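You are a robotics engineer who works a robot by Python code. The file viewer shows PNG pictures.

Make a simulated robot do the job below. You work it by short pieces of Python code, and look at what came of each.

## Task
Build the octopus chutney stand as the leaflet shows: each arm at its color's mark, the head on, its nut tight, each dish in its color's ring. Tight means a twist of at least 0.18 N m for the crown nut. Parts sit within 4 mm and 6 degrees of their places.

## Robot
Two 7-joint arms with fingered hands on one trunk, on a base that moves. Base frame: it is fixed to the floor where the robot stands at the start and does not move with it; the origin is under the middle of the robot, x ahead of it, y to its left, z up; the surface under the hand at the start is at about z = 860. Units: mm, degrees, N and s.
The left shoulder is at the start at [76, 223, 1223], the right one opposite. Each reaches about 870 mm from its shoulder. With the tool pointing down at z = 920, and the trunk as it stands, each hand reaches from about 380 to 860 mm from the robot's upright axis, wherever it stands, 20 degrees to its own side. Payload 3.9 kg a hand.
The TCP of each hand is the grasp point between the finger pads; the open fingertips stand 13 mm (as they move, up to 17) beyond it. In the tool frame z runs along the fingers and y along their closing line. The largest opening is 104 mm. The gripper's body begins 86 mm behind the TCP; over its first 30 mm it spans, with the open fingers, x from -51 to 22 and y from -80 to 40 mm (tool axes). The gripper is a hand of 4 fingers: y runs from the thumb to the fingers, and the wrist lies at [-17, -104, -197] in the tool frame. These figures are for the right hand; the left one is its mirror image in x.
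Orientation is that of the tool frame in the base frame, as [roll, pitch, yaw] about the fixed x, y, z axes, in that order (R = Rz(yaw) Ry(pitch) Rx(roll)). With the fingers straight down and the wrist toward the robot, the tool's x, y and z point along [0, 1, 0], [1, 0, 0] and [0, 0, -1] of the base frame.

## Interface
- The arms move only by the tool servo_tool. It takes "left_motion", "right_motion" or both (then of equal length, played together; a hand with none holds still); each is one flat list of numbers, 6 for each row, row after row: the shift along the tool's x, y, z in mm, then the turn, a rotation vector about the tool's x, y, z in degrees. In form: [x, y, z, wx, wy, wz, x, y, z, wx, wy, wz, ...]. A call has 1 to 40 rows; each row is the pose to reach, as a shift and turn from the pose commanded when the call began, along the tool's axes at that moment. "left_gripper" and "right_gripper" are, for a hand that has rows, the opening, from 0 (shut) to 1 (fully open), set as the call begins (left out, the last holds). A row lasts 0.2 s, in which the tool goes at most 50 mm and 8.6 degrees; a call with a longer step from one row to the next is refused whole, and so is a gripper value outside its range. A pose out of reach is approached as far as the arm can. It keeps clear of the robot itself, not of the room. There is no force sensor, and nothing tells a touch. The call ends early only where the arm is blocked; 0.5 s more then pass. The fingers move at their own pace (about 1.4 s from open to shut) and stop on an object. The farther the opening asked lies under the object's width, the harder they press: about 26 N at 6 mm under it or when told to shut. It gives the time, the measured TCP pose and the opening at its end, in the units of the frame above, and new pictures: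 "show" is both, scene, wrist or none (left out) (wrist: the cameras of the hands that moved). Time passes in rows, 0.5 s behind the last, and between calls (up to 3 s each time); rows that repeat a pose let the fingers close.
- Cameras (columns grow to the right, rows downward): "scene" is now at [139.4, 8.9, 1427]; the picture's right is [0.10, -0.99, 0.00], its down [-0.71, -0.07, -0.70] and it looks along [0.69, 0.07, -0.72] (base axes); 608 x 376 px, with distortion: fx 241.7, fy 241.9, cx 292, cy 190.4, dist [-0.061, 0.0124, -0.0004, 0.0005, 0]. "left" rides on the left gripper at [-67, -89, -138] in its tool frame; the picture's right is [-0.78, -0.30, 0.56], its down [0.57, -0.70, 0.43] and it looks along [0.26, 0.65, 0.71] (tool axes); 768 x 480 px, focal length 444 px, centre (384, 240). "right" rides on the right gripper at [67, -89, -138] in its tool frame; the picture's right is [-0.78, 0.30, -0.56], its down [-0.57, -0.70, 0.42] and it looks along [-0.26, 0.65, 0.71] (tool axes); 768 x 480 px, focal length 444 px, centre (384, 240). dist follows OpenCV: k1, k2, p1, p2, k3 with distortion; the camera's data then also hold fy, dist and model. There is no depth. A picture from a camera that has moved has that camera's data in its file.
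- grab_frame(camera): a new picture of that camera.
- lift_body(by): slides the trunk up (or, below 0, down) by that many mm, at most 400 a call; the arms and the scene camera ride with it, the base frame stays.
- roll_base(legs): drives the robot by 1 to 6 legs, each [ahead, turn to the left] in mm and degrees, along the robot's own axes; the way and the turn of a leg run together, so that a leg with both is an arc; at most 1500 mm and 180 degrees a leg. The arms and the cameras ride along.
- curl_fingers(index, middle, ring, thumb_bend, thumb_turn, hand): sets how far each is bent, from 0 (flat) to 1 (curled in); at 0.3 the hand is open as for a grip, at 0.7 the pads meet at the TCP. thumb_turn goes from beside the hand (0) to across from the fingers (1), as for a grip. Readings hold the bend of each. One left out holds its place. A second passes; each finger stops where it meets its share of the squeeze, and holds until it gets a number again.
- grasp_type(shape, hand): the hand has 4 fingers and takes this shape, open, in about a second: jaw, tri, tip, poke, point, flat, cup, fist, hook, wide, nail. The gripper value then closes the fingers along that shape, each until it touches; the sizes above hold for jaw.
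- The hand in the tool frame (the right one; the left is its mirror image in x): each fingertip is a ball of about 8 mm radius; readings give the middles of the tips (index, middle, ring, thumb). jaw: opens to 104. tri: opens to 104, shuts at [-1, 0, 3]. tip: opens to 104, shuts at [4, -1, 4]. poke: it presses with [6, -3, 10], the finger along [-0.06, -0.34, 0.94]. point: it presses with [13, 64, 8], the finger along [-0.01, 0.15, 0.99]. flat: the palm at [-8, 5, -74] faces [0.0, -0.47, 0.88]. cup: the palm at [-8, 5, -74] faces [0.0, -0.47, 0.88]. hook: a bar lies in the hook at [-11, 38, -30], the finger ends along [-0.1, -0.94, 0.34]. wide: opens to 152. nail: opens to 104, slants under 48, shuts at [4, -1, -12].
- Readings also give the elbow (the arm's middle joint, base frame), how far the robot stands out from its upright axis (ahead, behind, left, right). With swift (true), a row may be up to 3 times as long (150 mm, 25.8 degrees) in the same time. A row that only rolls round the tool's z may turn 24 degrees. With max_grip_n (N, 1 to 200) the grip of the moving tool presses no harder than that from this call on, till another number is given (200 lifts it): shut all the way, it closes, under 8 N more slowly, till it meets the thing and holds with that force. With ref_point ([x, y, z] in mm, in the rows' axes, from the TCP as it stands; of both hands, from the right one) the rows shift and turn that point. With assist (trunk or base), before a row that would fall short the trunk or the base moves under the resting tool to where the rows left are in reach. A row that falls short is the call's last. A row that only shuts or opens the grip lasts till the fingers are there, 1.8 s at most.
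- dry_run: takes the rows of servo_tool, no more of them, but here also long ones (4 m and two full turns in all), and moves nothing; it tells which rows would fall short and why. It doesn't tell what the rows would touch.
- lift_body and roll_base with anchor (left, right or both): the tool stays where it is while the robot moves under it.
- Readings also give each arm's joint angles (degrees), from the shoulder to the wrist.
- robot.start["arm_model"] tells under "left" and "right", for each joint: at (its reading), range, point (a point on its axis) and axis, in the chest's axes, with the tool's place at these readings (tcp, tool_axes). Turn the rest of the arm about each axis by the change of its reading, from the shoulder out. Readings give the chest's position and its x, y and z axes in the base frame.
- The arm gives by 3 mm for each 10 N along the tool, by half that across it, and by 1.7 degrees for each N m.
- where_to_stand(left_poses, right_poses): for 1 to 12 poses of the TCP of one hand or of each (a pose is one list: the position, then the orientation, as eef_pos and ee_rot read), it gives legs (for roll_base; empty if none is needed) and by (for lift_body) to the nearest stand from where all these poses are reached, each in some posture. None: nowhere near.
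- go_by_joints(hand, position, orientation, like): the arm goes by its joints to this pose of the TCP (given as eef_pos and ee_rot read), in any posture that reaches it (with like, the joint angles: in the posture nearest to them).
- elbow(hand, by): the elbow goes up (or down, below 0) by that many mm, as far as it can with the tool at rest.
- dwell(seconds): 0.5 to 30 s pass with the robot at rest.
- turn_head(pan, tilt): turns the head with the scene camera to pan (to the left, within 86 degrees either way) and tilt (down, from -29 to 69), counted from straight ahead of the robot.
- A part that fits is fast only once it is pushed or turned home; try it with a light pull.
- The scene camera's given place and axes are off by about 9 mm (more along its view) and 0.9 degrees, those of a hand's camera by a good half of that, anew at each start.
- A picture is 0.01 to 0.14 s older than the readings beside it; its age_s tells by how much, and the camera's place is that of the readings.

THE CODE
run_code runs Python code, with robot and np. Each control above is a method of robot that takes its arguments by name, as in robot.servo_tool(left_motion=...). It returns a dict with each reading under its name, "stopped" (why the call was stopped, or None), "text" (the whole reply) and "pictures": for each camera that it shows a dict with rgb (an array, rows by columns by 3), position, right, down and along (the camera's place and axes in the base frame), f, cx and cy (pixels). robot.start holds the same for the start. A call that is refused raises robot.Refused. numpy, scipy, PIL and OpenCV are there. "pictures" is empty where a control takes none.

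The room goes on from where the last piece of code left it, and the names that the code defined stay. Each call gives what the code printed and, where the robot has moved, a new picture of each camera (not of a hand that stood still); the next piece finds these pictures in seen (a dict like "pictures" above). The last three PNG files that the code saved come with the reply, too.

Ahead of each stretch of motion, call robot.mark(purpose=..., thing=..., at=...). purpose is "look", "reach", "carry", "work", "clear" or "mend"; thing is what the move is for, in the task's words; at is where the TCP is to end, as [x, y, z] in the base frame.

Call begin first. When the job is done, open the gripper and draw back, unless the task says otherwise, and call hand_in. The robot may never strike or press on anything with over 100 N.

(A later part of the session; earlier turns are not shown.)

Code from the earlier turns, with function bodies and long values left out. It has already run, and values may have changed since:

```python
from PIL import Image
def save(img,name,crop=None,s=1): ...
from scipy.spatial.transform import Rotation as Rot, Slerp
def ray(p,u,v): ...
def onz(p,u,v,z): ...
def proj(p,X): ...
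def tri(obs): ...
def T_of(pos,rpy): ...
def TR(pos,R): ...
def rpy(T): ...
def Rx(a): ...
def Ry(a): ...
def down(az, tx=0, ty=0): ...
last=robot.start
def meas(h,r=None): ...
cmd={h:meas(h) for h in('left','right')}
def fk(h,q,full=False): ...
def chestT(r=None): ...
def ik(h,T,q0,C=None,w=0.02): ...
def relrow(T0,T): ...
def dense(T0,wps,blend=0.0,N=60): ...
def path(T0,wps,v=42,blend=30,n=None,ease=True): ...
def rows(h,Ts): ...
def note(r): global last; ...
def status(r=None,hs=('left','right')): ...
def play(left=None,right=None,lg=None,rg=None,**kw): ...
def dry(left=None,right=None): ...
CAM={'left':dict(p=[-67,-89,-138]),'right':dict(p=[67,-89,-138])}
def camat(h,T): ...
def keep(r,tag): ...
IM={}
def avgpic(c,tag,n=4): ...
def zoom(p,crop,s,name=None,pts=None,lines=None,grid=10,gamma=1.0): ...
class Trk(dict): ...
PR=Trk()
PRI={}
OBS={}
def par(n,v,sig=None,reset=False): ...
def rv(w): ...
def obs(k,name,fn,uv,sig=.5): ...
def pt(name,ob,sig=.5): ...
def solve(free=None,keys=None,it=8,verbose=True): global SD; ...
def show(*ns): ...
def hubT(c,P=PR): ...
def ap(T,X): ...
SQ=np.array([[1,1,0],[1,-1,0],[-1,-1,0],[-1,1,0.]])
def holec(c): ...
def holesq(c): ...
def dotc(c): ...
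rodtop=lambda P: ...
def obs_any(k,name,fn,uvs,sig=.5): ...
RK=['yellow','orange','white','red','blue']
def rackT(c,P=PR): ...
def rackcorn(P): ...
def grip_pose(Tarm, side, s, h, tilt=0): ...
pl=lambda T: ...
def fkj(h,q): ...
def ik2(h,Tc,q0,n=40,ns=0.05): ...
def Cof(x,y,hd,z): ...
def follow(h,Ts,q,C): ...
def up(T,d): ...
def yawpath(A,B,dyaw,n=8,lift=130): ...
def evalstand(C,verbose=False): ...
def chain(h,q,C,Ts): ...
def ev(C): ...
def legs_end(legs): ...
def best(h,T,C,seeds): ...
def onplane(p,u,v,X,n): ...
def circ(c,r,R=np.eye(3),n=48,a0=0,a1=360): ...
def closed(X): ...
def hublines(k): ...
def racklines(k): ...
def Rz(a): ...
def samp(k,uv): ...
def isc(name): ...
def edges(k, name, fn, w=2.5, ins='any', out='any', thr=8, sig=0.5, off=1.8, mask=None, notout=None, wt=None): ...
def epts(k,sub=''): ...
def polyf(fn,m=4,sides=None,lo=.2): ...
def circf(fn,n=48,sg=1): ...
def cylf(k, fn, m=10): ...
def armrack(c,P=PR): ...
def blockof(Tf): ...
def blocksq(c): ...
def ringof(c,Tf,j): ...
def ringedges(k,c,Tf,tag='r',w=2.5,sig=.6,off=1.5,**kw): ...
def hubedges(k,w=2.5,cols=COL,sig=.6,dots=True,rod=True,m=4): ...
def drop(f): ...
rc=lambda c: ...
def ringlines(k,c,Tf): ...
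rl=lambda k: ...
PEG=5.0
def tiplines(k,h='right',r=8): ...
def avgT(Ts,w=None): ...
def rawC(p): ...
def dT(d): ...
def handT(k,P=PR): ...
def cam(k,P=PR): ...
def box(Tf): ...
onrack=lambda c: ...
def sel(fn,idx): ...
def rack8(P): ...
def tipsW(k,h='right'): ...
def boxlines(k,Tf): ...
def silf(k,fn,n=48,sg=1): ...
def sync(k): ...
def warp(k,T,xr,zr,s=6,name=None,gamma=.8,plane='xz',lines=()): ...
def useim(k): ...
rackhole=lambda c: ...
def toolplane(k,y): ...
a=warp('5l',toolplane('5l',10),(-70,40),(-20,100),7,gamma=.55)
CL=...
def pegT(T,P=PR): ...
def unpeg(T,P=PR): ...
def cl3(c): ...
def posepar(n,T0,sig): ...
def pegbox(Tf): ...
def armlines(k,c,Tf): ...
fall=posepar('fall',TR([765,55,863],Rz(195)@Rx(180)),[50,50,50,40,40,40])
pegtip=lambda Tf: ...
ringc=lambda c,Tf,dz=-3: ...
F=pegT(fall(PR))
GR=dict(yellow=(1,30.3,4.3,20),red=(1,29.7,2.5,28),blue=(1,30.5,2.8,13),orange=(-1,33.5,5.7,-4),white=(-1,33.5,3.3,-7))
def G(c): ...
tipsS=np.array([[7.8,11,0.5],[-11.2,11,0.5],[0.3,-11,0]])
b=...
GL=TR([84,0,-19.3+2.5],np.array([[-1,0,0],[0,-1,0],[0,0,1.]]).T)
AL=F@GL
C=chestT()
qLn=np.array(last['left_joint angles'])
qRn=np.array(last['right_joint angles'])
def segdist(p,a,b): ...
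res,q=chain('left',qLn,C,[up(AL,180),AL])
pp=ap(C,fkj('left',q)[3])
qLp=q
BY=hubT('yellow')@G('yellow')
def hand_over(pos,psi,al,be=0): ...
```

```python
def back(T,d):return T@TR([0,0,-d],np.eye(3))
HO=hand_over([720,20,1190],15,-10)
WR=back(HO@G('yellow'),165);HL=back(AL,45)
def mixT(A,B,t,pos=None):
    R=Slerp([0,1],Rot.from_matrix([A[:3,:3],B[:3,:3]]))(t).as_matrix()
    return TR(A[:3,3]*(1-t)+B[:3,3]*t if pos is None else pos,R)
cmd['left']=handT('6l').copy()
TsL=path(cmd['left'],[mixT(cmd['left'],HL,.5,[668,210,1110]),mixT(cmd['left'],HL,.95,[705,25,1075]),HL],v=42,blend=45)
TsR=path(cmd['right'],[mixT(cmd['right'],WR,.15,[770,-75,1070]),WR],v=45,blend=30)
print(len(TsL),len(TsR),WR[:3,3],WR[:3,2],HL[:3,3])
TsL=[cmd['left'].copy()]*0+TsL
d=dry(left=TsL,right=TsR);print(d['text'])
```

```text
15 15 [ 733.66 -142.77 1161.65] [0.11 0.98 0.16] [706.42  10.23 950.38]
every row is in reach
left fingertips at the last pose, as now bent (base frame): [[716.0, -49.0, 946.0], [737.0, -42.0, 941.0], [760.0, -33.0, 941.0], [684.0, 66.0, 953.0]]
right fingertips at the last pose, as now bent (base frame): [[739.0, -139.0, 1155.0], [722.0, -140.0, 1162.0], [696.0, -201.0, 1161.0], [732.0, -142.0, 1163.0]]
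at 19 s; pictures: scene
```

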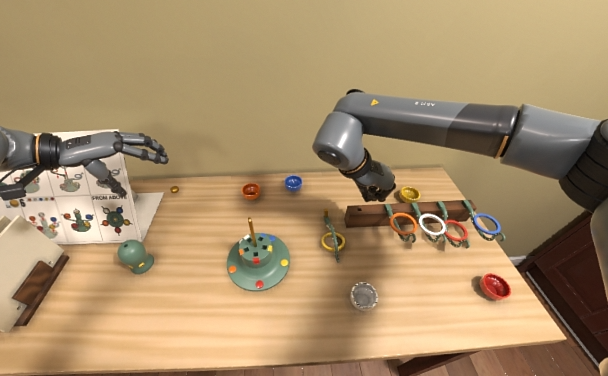

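```python
robot.mark(purpose='mend',thing='yellow arm',at=list(AL[:3,3]))
r=note(robot.grasp_type(shape='tri',hand='left'))
r=play(left=[cmd['left'].copy()]*2+TsL,right=TsR,lg=0.3,rg=0.3);status();print(r['left_elbow'],r['left_fingertips'])
for c in('left','right','scene'):avgpic(c,'7')
zoom(IM['7l'],(200,150,620,480),3,'a.png',lines=armlines('7l','yellow',fall)+tiplines('7l','left'),grid=20,gamma=.8)
q=proj(cam('7r'),ap(F,[70,0,0]))[0];print(q)
zoom(IM['7r'],(q[0]-120,q[1]-120,q[0]+120,q[1]+120),5,'b.png',lines=armlines('7r','yellow',fall)+tiplines('7r','left'),grid=20,gamma=.8)
```

```text
t 23.5 stopped None chest [193.6, 11.6, 1215.9] base [193.6, 12.1, 8.1]
left [707.0, 11.2, 949.6] [-176.7, 9.0, 21.8] w 29.1 err [ 0.58  0.97 -0.78] [-0.09 -0.27  0.16] q [57.8, 34.4, -56.5, 101.8, 79.3, -66.7, -4.3]
right [732.1, -144.1, 1161.2] [-80.6, 3.2, -6.1] w 30.1 err [-1.56 -1.33 -0.45] [ 0.01 -0.37 -0.39] q [43.0, 106.9, -60.5, 107.7, -8.3, 58.5, -95.7]
[483.9, 377.4, 1112.1] [[-8.9, 22.9, 4.1], [10.6, 23.6, 4.3], [30.1, -7.3, -54.0], [0.1, -24.1, 3.7]]
[438.9  134.09]
at 24 s; pictures: scene, right, left, a.png, b.png
```

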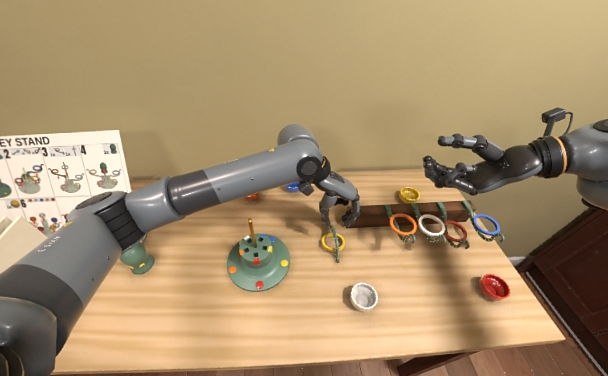

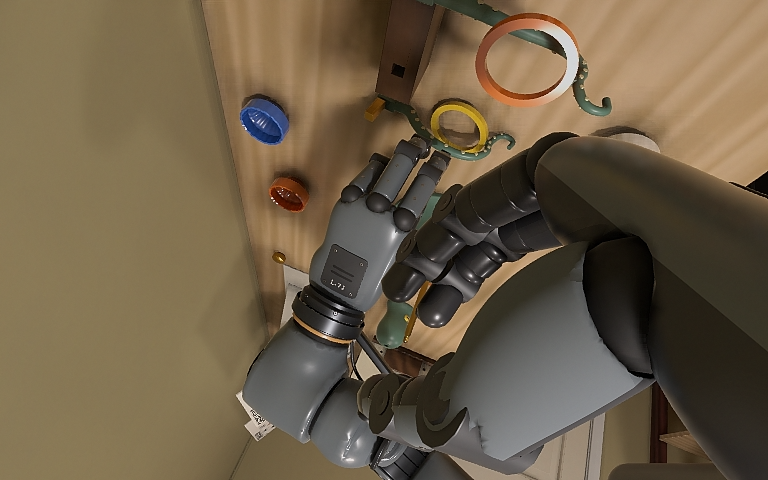

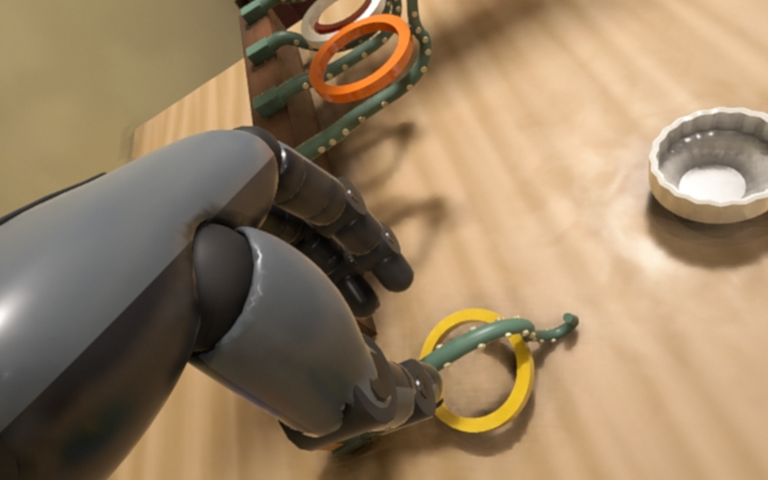

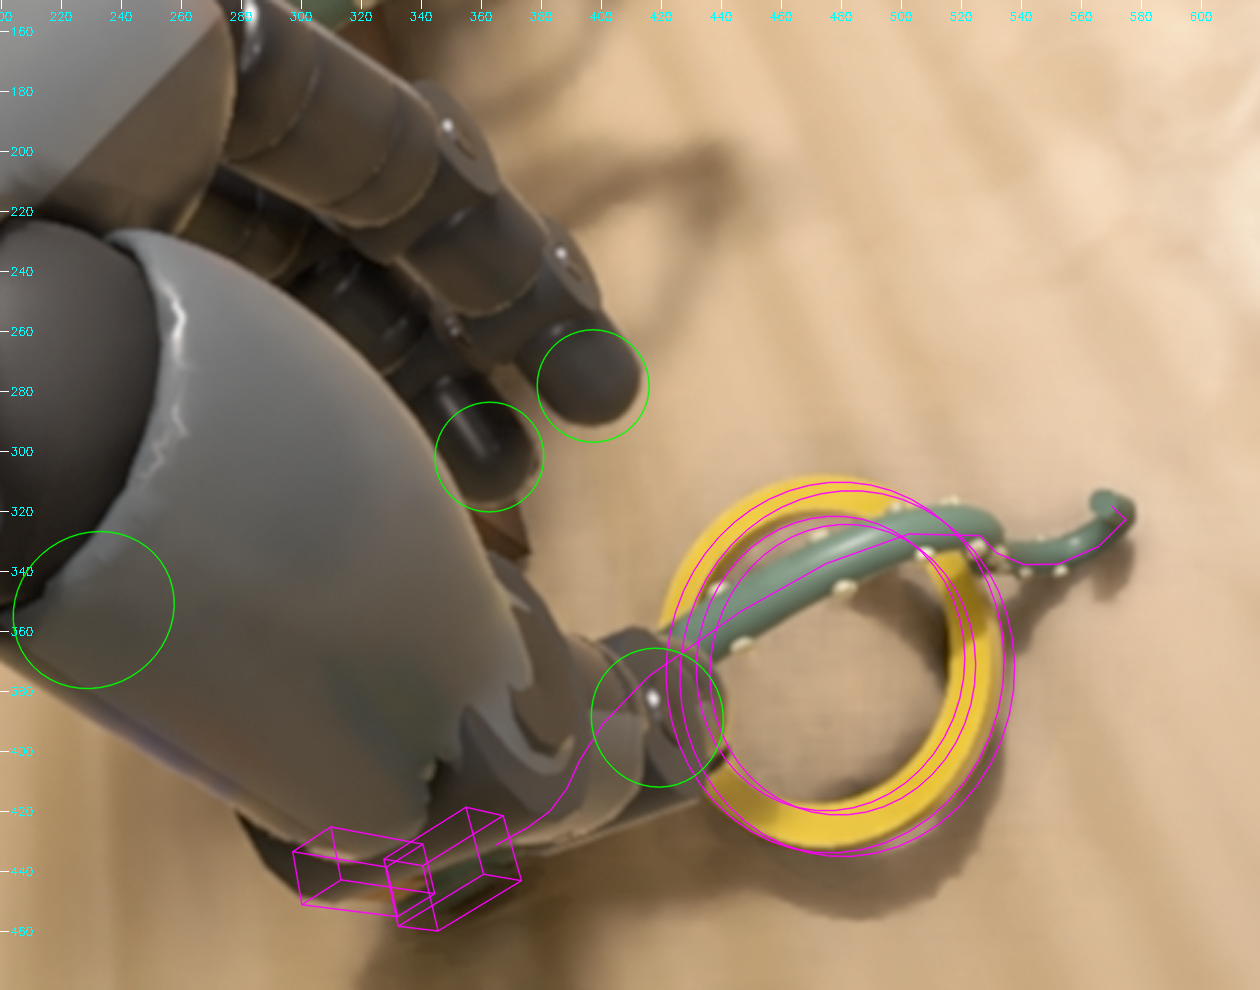

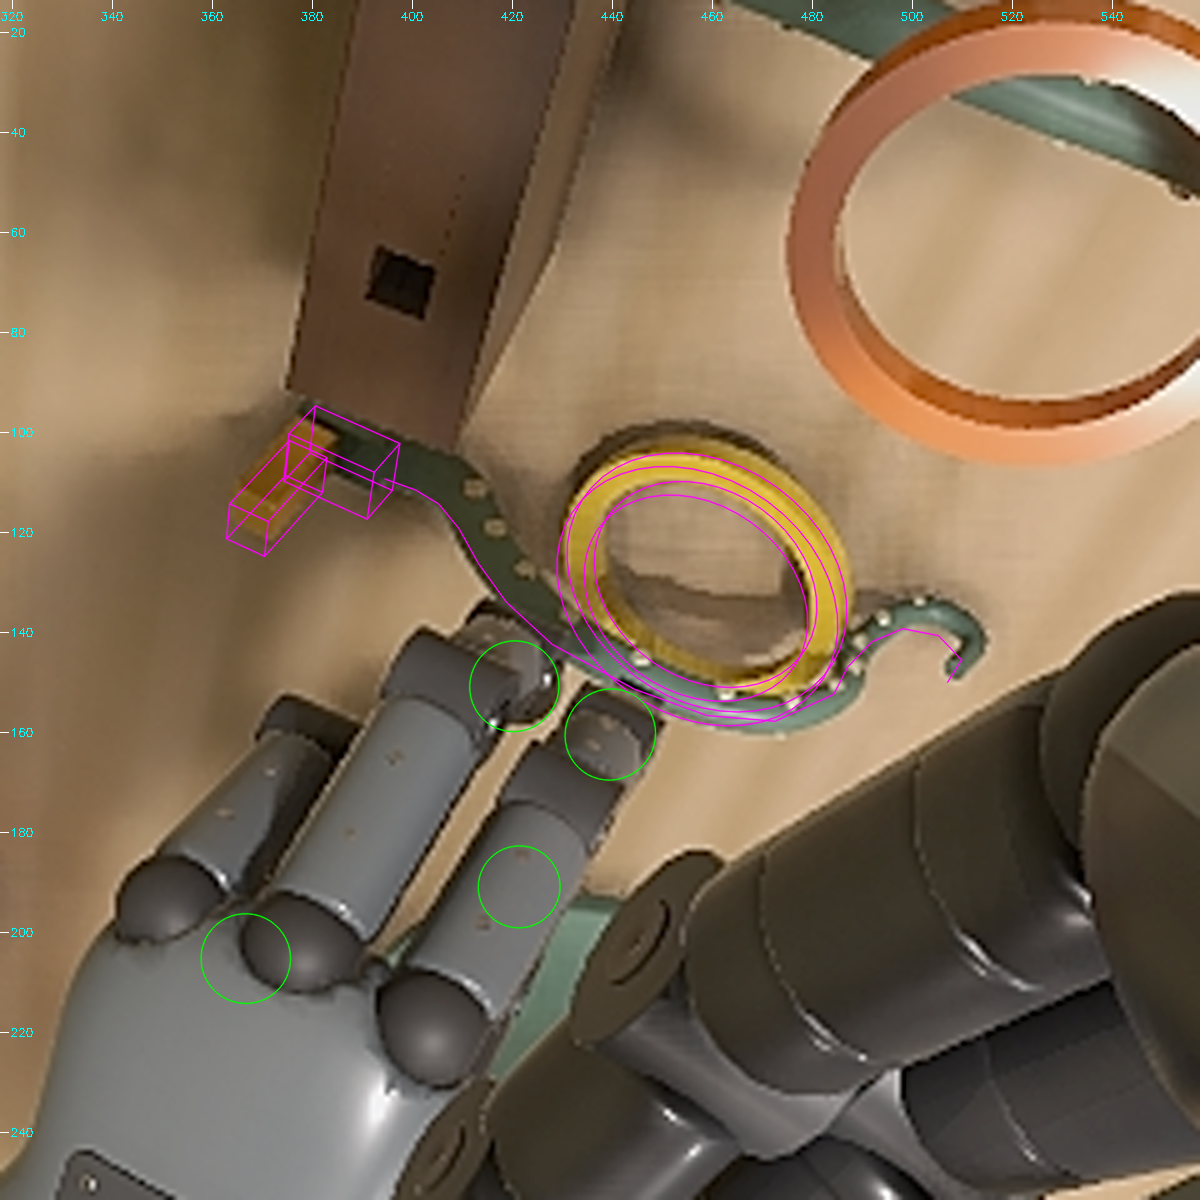

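```python
PR['ringg'][2]=6;PRI['ringg']=(np.array([31,25,6.]),np.array([3,3,.3]))
def silf(k,fn,n=48,sg=1):
    cp=cam(k)['position'];c,r,R,th=fn(PR);a=np.radians(np.arange(n)*360/n);u=np.stack([np.cos(a),np.sin(a),0*a],1)
    below=float((cp-c)@R[:,2]<-th/2)
    d=cp-(c+r*u@R.T);d/=np.linalg.norm(d,axis=1)[:,None]
    top=(d*(sg*u@R.T)).sum(1)<0.12
    def f2(P):
        c,r,R,th=fn(P);return c-below*th*R[:,2],r,R
    g=circf(f2,n,sg)
    def f(P):
        X,T,O=g(P);return X[top],T[top],O[top]
    return f
def tubef(k,c,Tf,s0,s1,n=10):
    cp=cam(k)['position'];L_=CL[c];j=np.argmax(np.diff(L_[:,0])<=0) if (np.diff(L_[:,0])<=0).any() else len(L_)-1
    from scipy.interpolate import PchipInterpolator
    hf=PchipInterpolator(L_[:j+1,0],L_[:j+1,1]);s=np.linspace(s0,s1,n)
    par('tube',[5.6,3.6],[.7,.7]);par('cl_'+c,[0,0],[.7,1.2])
    def f(P):
        T=pegT(Tf(P),P);dh=np.interp(s,[15,85],P['cl_'+c]);x=ap(T,np.c_[s,0*s,hf(s)+dh]);t=np.c_[1+0*s,0*s,hf(s,1)]@T[:3,:3].T
        w=np.cross(t,cp-x);w/=np.linalg.norm(w,axis=1)[:,None];r=np.interp(s,[15,100],P['tube'])[:,None]
        X=np.vstack([x+r*w,x-r*w]);return X,X+.1*np.vstack([t,t]),X+.1*np.vstack([w,-w])
    return f
obs('7r','rackb',sel(rack8,[0]),[(375,91)],.7)
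obs_any('7r','rhole',rackhole('yellow'),[(394,63),(404.7,66.7),(402.3,77.3),(390.7,73)],.5)
obs('7r','f_tip',lambda P:ap(pegT(fall(P),P),cl3('yellow')[-1]),(508.5,147.5),1.5)
obs('7l','f_tip',lambda P:ap(pegT(fall(P),P),cl3('yellow')[-1]),(567.5,316.5),2.5)
obs('7r','f_pegtip',pegtip(fall),(369.7,115.7),1)
obs('7r','d_blue',lambda P:P['d_blue'],(263,123),1.5);obs('7r','d_orange',lambda P:P['d_orange'],(287,196),1.5)
solve(it=3)
for w in(4,2.5,2):
    o=[ringedges('7r','yellow',fall,'f',w=w),ringedges('7l','yellow',fall,'f',w=w+1,off=2.5,sig=.8),ringedges('7r','orange',onrack('orange'),w=w),ringedges('7l','orange',onrack('orange'),w=w+1,off=2.5,sig=.8),
       edges('7l','f_tube',tubef('7l','yellow',fall,72,105),w+2,ins='green',notout='green',sig=1,off=3),edges('6l','f_tube',tubef('6l','yellow',fall,20,80,14),2,ins='green',notout='green',sig=1),edges('7r','f_tube',tubef('7r','yellow',fall,15,100,14),w,ins='green',notout='green',sig=1),edges('3l','r_tube',tubef('3l','yellow',onrack('yellow'),18,105,16),2,ins='green',notout='green',sig=1)]
    solve(it=3)
print(o);show('cam_left','cam_right','hub','rack','ztab','fall','tube','cl_yellow','arm_yellow','arm_orange','ringg','peg')
F=pegT(fall(PR));print(F[:3,3],rpy(F))
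zoom(IM['7l'],(340,240,620,480),4,'a.png',lines=armlines('7l','yellow',fall)+tiplines('7l','left'),grid=20,gamma=.8,pts=epts('7l'))
zoom(IM['7r'],(350,50,540,180),6,'b.png',lines=armlines('7r','yellow',fall)+tiplines('7r','left'),grid=20,gamma=.8,pts=epts('7r'))
print(ap(np.linalg.inv(F),tipsW('7l','left')))
```

```text
worst [(('6s', 'f_arch'), 1.3), (('x', 'block_on_rack'), 1.1), (('7r', 'rhole'), 1.1), (('1s', 'hblue'), 1.0), (('3l', 'bwhite'), 1.0), (('1r', 'rring0blue'), 1.0), (('6s', 'f_pegtip'), 1.0), (('1s', 'rackb'), 0.9)]
worst [(('6s', 'f_arch'), 1.6), (('7r', 'fring0yellow'), 1.4), (('x', 'block_on_rack'), 1.3), (('7l', 'rring1orange'), 1.3), (('6l', 'f_tube'), 1.3), (('3l', 'bwhite'), 1.1), (('7r', 'rhole'), 1.1), (('7l', 'f_tube'), 1.1)]
worst [(('6s', 'f_arch'), 1.6), (('7r', 'fring0yellow'), 1.5), (('6l', 'f_tube'), 1.3), (('x', 'block_on_rack'), 1.2), (('3l', 'bwhite'), 1.1), (('7r', 'rhole'), 1.1), (('7r', 'f_tube'), 1.1), (('1s', 'hblue'), 1.0)]
worst [(('6s', 'f_arch'), 1.6), (('x', 'block_on_rack'), 1.3), (('7r', 'fring0yellow'), 1.3), (('6l', 'f_tube'), 1.3), (('3l', 'bwhite'), 1.1), (('7r', 'rhole'), 1.1), (('7l', 'f_tube'), 1.1), (('1s', 'hblue'), 1.0)]
[[17, 26], [22, 19], [11, 0], [20, 23], 13, 7, 7, 2]
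cam_left [-2.25  0.85 -0.65  0.31 -0.32  0.56] +- [0.76 0.88 0.67 0.09 0.07 0.07]
cam_right [-7.01 -2.38  3.81  0.32  0.03 -0.38] +- [0.79 0.7  0.63 0.1  0.09 0.11]
hub [602.97 186.28 930.02 201.77] +- [0.54 0.69 0.69 0.11]
rack [784.1  -44.67 932.18 196.45] +- [0.6  0.55 0.62 0.12]
ztab [861.22] +- [0.71]
fall [ -7.79 -17.19   1.72   0.3    9.64  -5.45] +- [0.63 0.87 0.87 0.32 0.34 0.45]
tube [5.49 4.  ] +- [0.47 0.15]
cl_yellow [ 0.27 -0.17] +- [0.54 0.56]
arm_yellow [89.34  4.95] +- [0.25 0.47]
arm_orange [89.31 37.93] +- [0.37 0.58]
ringg [30.56 24.27  5.92] +- [0.08 0.08 0.28]
peg [ 4.85  4.5  24.76] +- [0.28 1.   0.97]
[774.14  39.32 873.22] [ 179.84   -9.64 -159.52]
[[  92.91  -25.64  -57.59]
 [  73.4   -25.89  -57.55]
 [  55.13    2.39 -117.55]
 [  85.     21.47  -60.49]]
at 24 s; pictures: a.png, b.png
```

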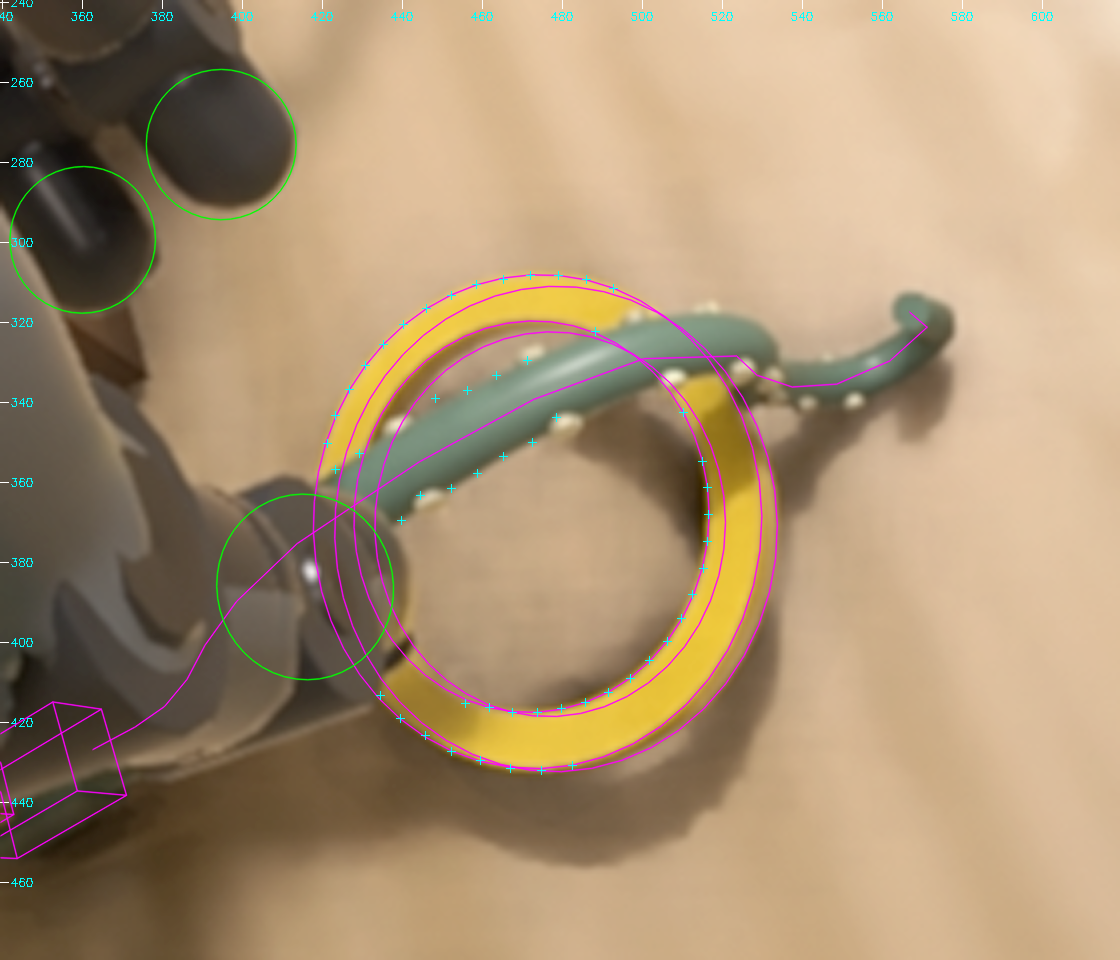

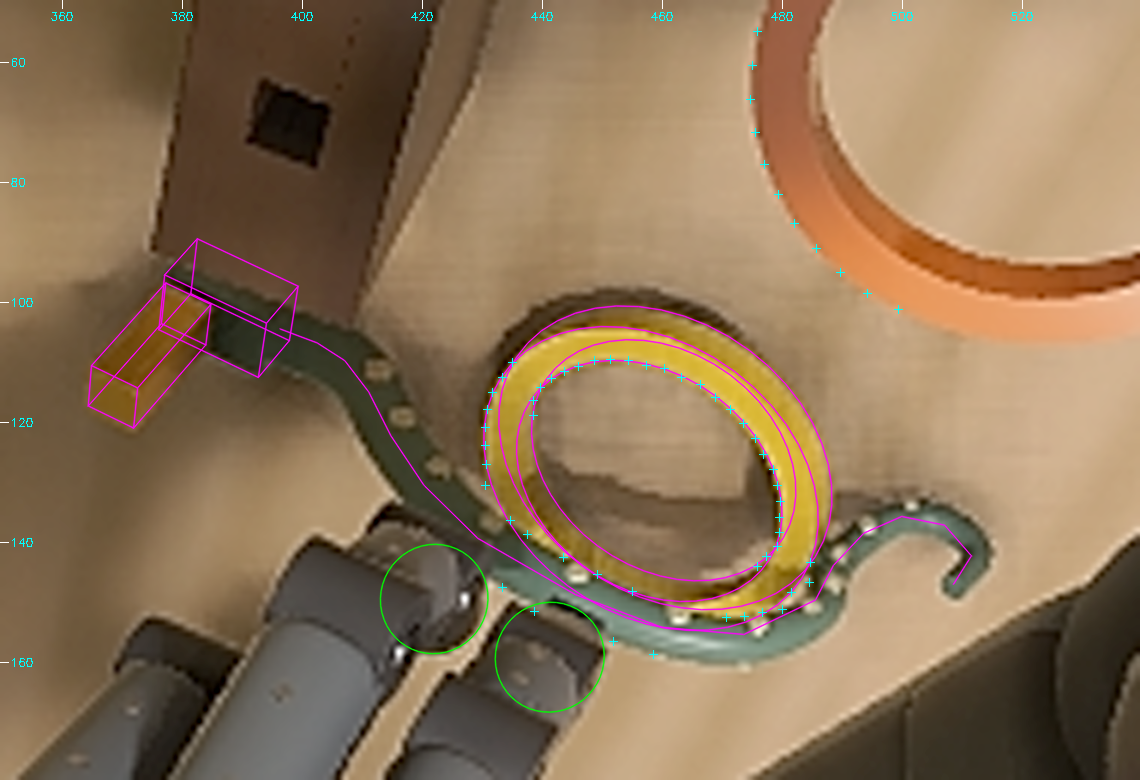

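```python
CL['yellow'][5:10,1]-=np.array([.8,1.2,1.4,1.4,1.0])
GL=TR([84,0,-20.7+3.0],np.array([[-1,0,0],[0,-1,0],[0,0,1.]]).T)
AL=F@GL;sync('7l')
robot.mark(purpose='mend',thing='yellow arm',at=list(AL[:3,3]))
r=play(left=path(cmd['left'],[back(AL,22),AL],v=16,blend=10));status(hs=['left']);print(r['left_elbow'])
r=play(left=[AL],lg=0.0,max_grip_n=18);print(r['left_gripper_width'],r['left_fingertips'])
avgpic('left','8');avgpic('right','8')
zoom(IM['8l'],(300,220,640,480),4,'a.png',lines=armlines('8l','yellow',fall)+tiplines('8l','left'),grid=20,gamma=.8)
zoom(IM['8r'],(350,50,540,180),6,'b.png',lines=armlines('8r','yellow',fall)+tiplines('8r','left'),grid=20,gamma=.8)
```

```text
sync left [ 0.52  0.82 -0.95] [-0.09 -0.2   0.15]
t 24.6 stopped None chest [193.7, 11.5, 1215.9] base [193.6, 12.1, 8.1]
left [697.3, 9.0, 904.1] [-179.7, 9.7, 20.5] w 29.1 err [-2.05 -2.33 -0.63] [ 0.11  0.11 -0.  ] q [52.3, 34.2, -58.0, 101.4, 77.4, -61.5, -8.5]
[466.0, 378.8, 1088.6]
1.3 [[-8.1, 6.9, 3.3], [11.4, 4.7, 2.0], [29.9, -7.3, -55.5], [0.1, -1.9, 0.9]]
at 26 s; pictures: scene, left, a.png, b.png
```

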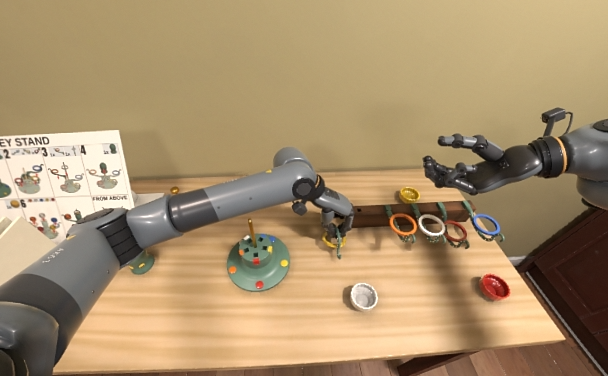

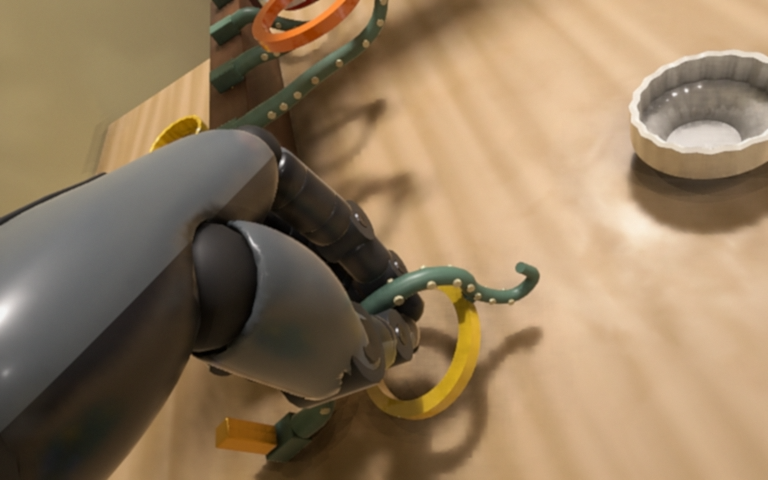

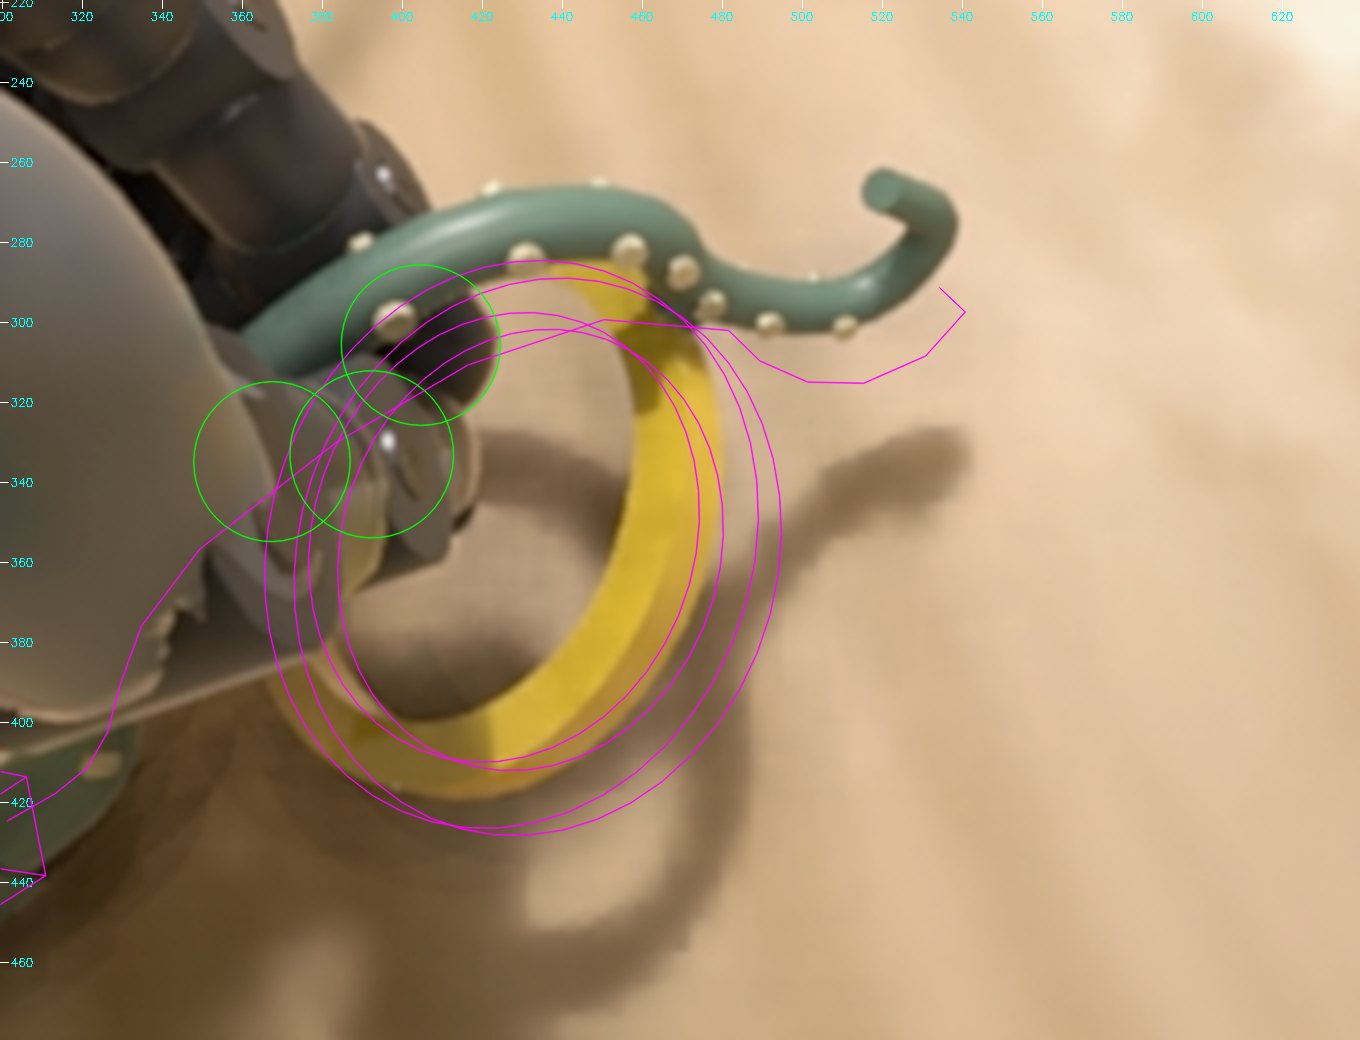

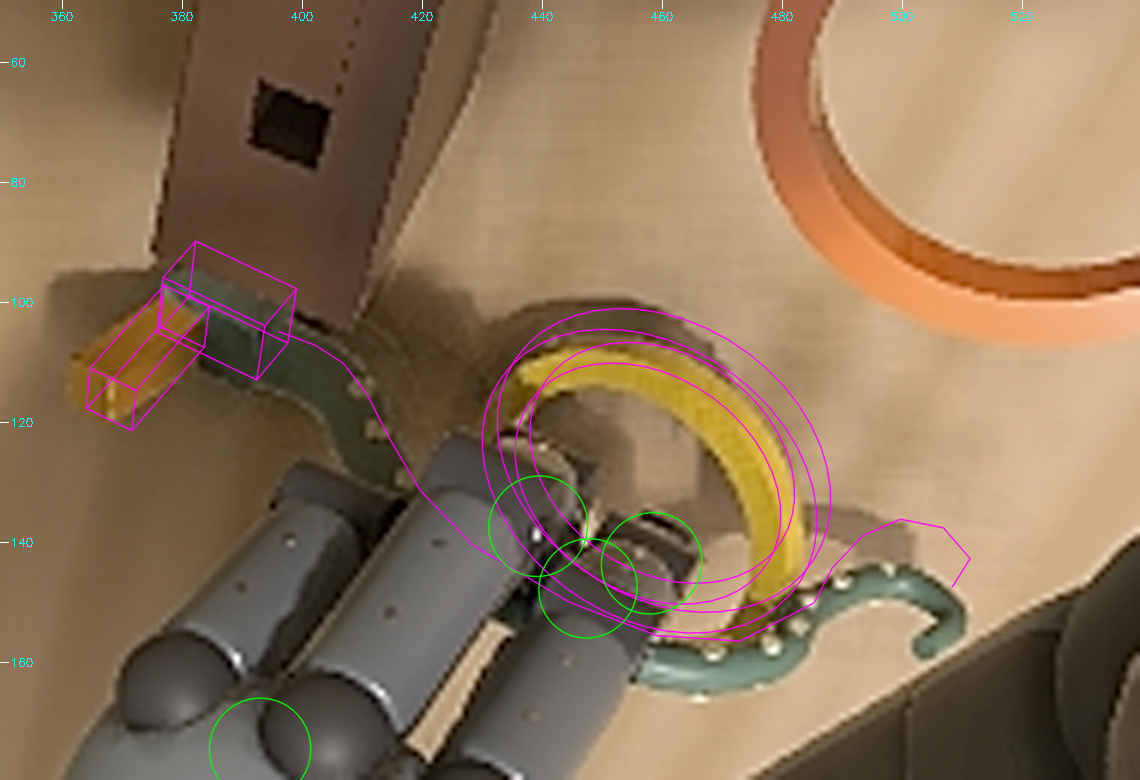

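```python
avgpic('scene','8')
def sideplane(k,h,x):
    T=handT(k[:-1]+h[0]);return T@TR([x,0,0],np.array([[0,1,0],[-1,0,0],[0,0,-1.]]).T)
def tipsc(k,h):
    return [closed(circ([t[1],-t[2],0],8)[:,:2]) for t in IM[k]['read'][h+'_fingertips']]
a=warp('7s',sideplane('7s','right',-5),(-70,70),(-20,90),6,gamma=.6,lines=tipsc('7s','right'))
b=warp('7s',sideplane('7s','left',-5),(-70,70),(-20,90),6,gamma=.6,lines=tipsc('7s','left'))
Image.fromarray(np.hstack([a,b])).save('a.png')
a=warp('7l',sideplane('7l','left',-18),(-70,70),(-20,90),6,gamma=.6,lines=tipsc('7l','left'))
b=warp('7r',sideplane('7r','right',18),(-70,70),(-20,90),6,gamma=.6,lines=tipsc('7r','right'))
c=warp('1r',sideplane('1r','right',21),(-70,70),(-20,90),6,gamma=.6,lines=tipsc('1r','right'))
d=warp('6r',sideplane('6r','right',15),(-70,70),(-20,90),6,gamma=.6,lines=tipsc('6r','right'))
Image.fromarray(np.vstack([np.hstack([a,b]),np.hstack([c,d])])).save('b.png')
zoom(IM['8s'],(305,195,375,270),14,'c.png',gamma=.6,lines=tiplines('8s','left'))
```

```text
at 26 s; pictures: a.png, b.png, c.png
```

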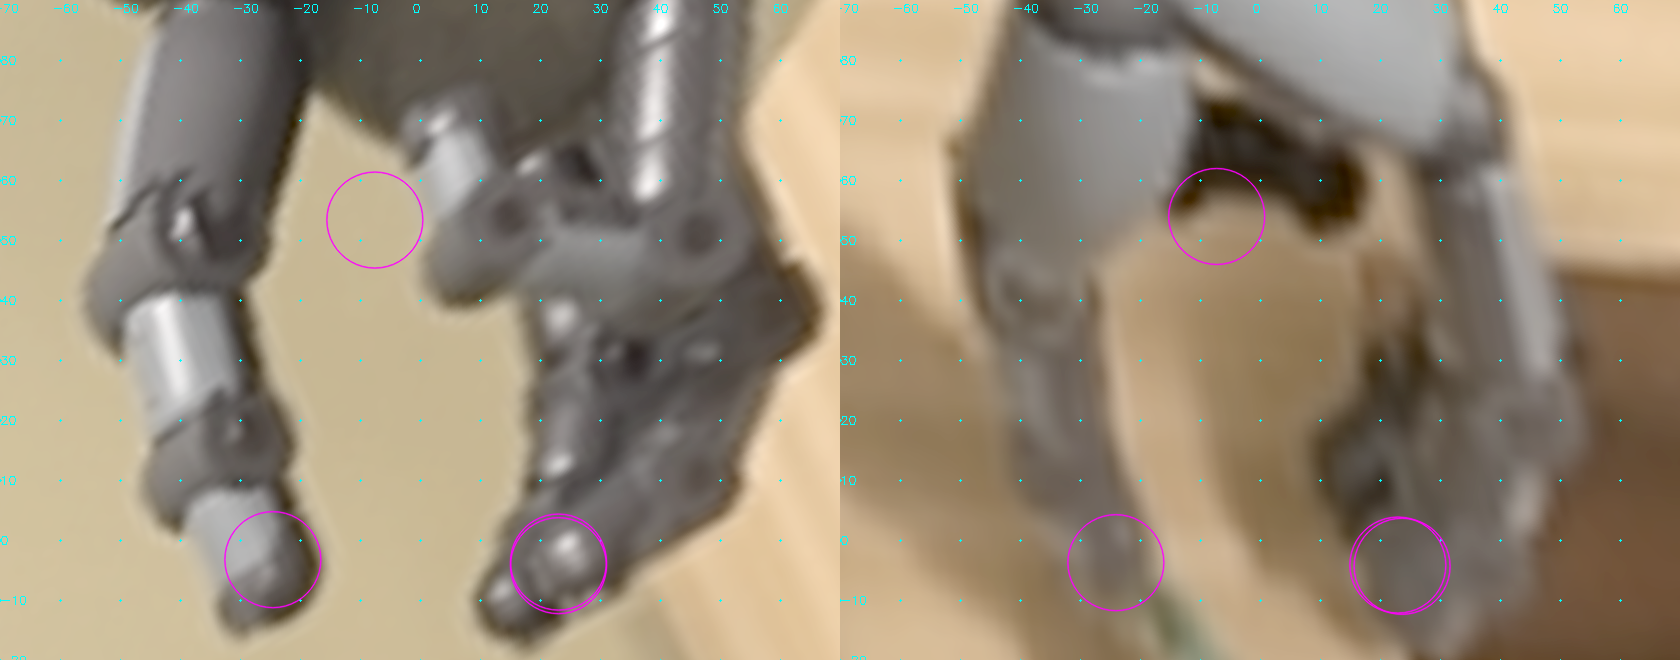

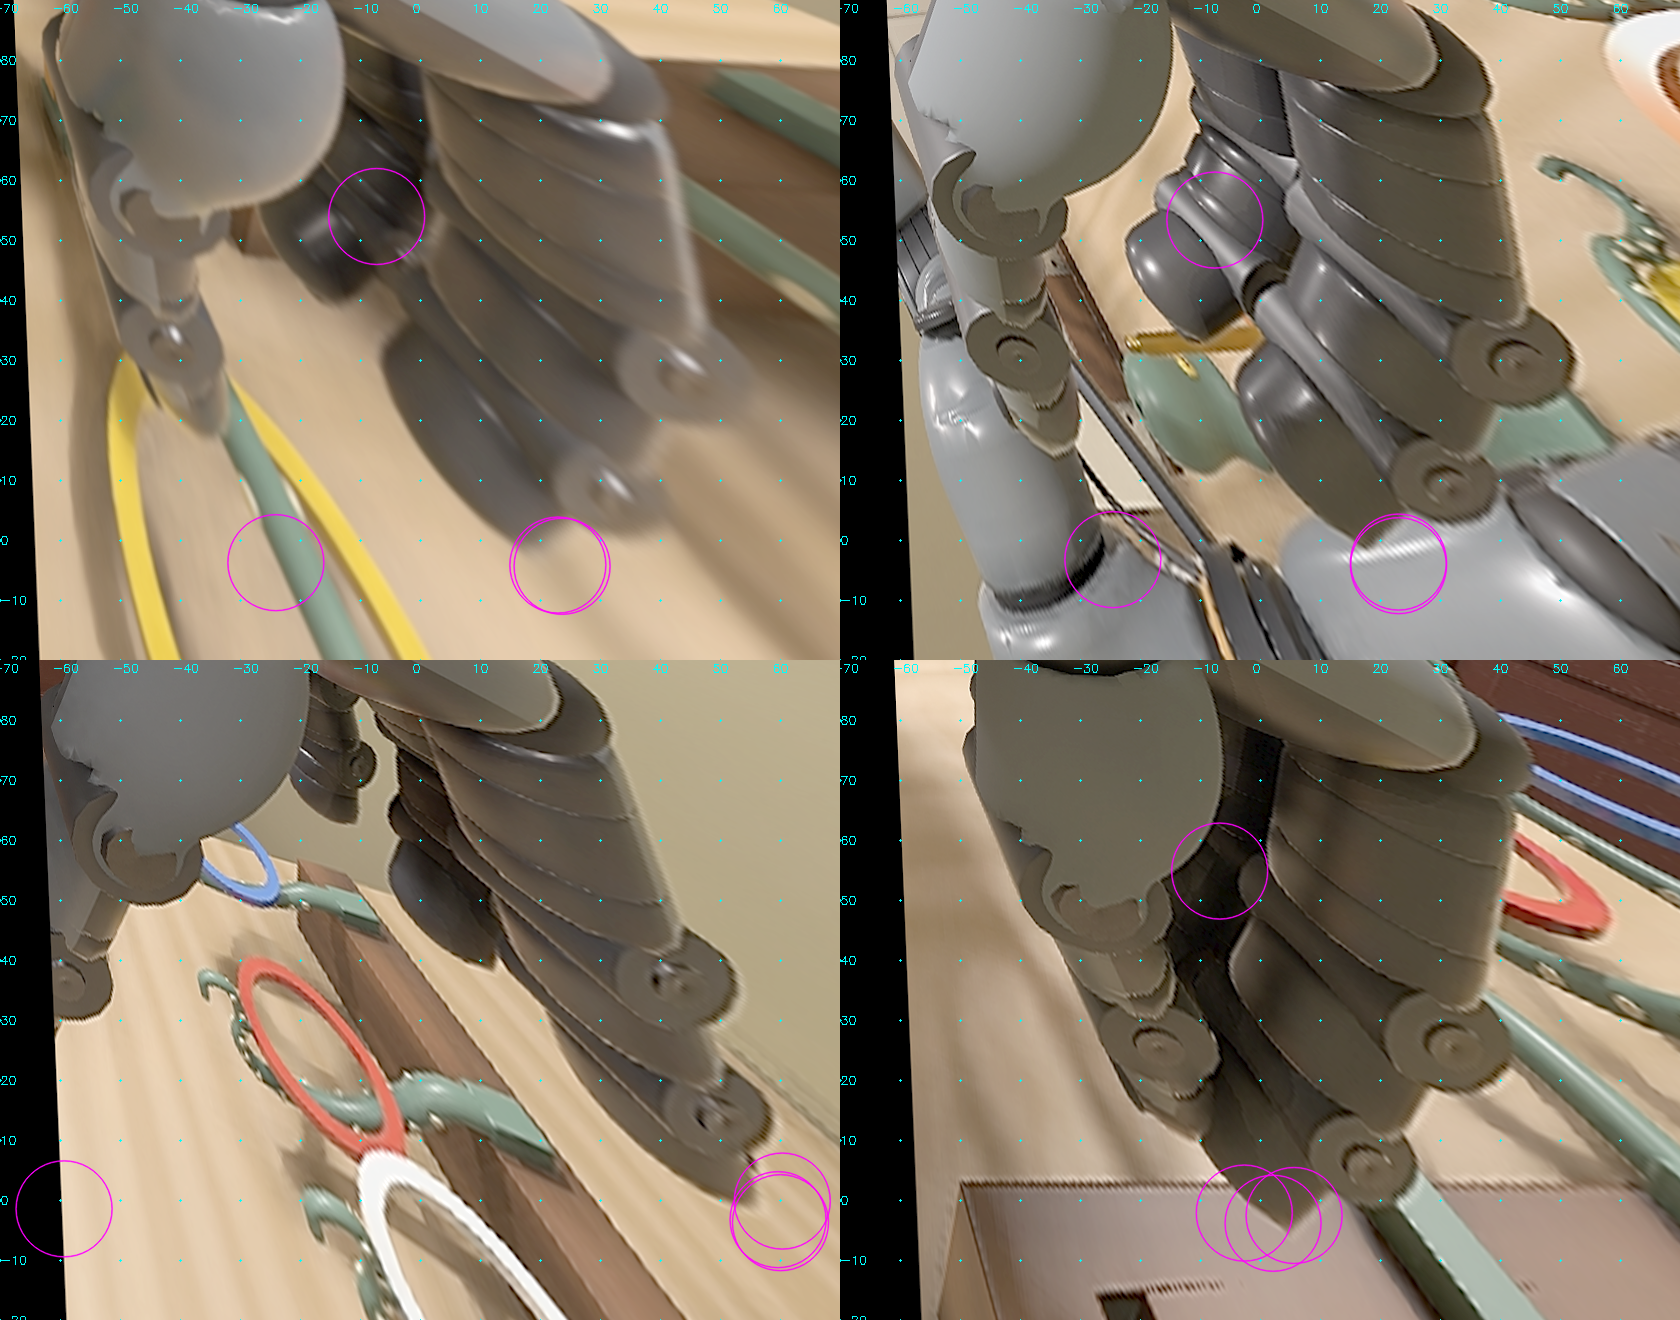

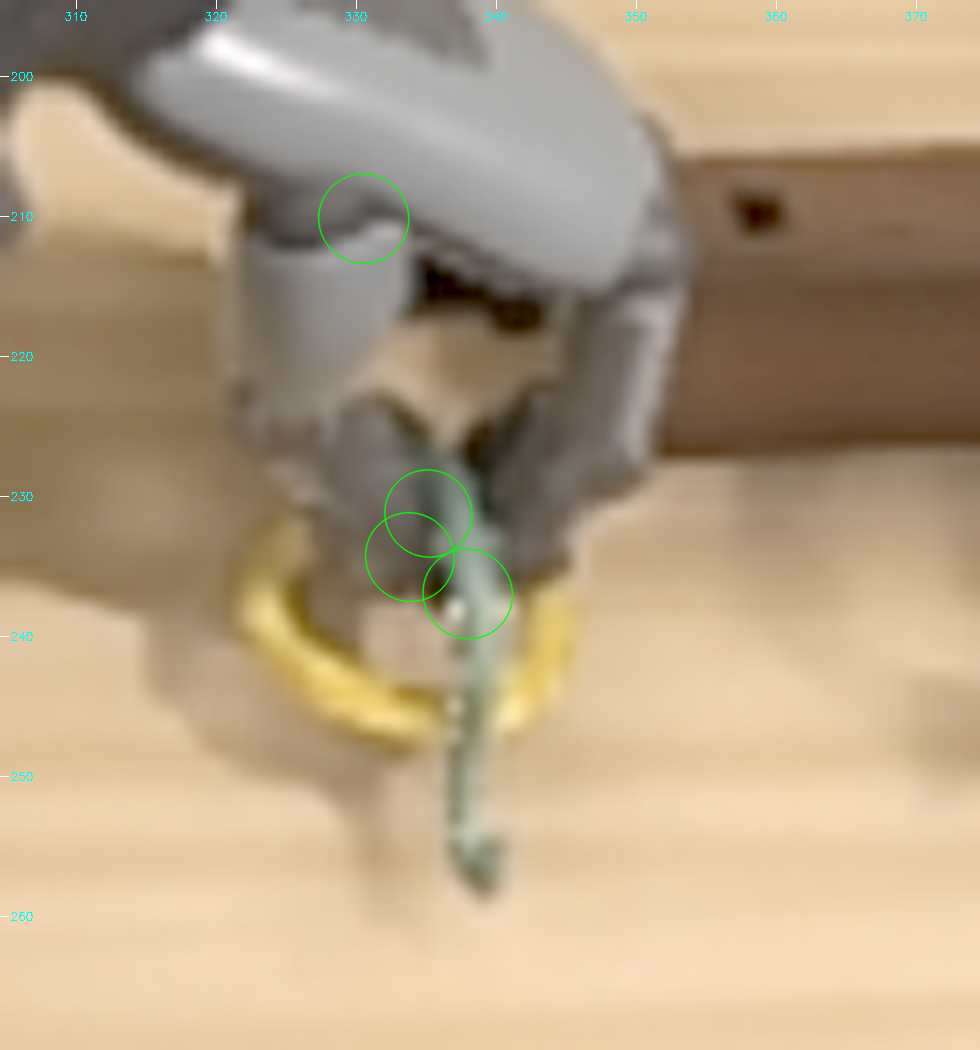

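```python
fall2=posepar('fall2',fall(PR)@TR([0,0,0],Ry(8)),[10,10,10,15,15,15])
tipf=lambda c,Tf:(lambda P:ap(pegT(Tf(P),P),cl3(c)[-1]))
obs('8l','g_tip',tipf('yellow',fall2),(520,267),2);obs('8r','g_tip',tipf('yellow',fall2),(504,157.5),1.2)
obs('8r','g_pegtip',pegtip(fall2),(365.3,114),1);obs('8l','g_pegtip',pegtip(fall2),(219,433),3)
obs('8r','rackb',sel(rack8,[0]),(375,91),.7);obs_any('8r','rhole',rackhole('yellow'),[(394,63),(404.7,66.7),(402.3,77.3),(390.7,73)],.5)
obs('8l','g_ring',ringc('yellow',fall2,-6),(416,350),4)
solve(free=['fall2','e_8r'],it=10,verbose=False)
for w in(6,3):
    ringedges('8l','yellow',fall2,'g',w=w,off=2.5,sig=.8);ringedges('8r','yellow',fall2,'g',w=w/2+.5)
    solve(free=['fall2','e_8r','e_8l'],it=6)
F2=pegT(fall2(PR));print(F2[:3,3],rpy(F2),'tip low',ap(F2,cl3('yellow'))[-5:,2],'block low',box(fall2)(PR)[:,2].min())
print('bar in tool',ap(np.linalg.inv(handT('8l'))@F2,cl3('yellow')[5:10]))
zoom(IM['8l'],(200,230,560,480),4,'a.png',lines=armlines('8l','yellow',fall2),grid=20,gamma=.8,pts=epts('8l'))
```

```text
worst [(('8l', 'g_ring'), 2.2), (('8r', 'rhole'), 1.1), (('8l', 'g_pegtip'), 0.4), (('8l', 'gring0yellow'), 0.4), (('8l', 'gring1yellow'), 0.4), (('8l', 'g_tip'), 0.3), (('8r', 'rackb'), 0.3), (('8r', 'gring1yellow'), 0.3)]
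worst [(('8l', 'g_ring'), 2.2), (('8r', 'rhole'), 1.1), (('8l', 'g_pegtip'), 0.5), (('8l', 'gring0yellow'), 0.4), (('8l', 'gring1yellow'), 0.4), (('8l', 'g_tip'), 0.3), (('8r', 'rackb'), 0.3), (('8r', 'gring1yellow'), 0.3)]
[773.68  40.82 873.97] [ 173.58  -17.09 -156.74] tip low [888.35 882.4  882.08 887.79 895.33] block low 861.1551280011423
bar in tool [[ 34.36   0.54  -3.28]
 [ 22.26   1.66 -10.76]
 [  3.69   2.7  -15.17]
 [-11.4    3.21 -15.31]
 [-24.2    3.12 -10.03]]
at 26 s; pictures: a.png
```

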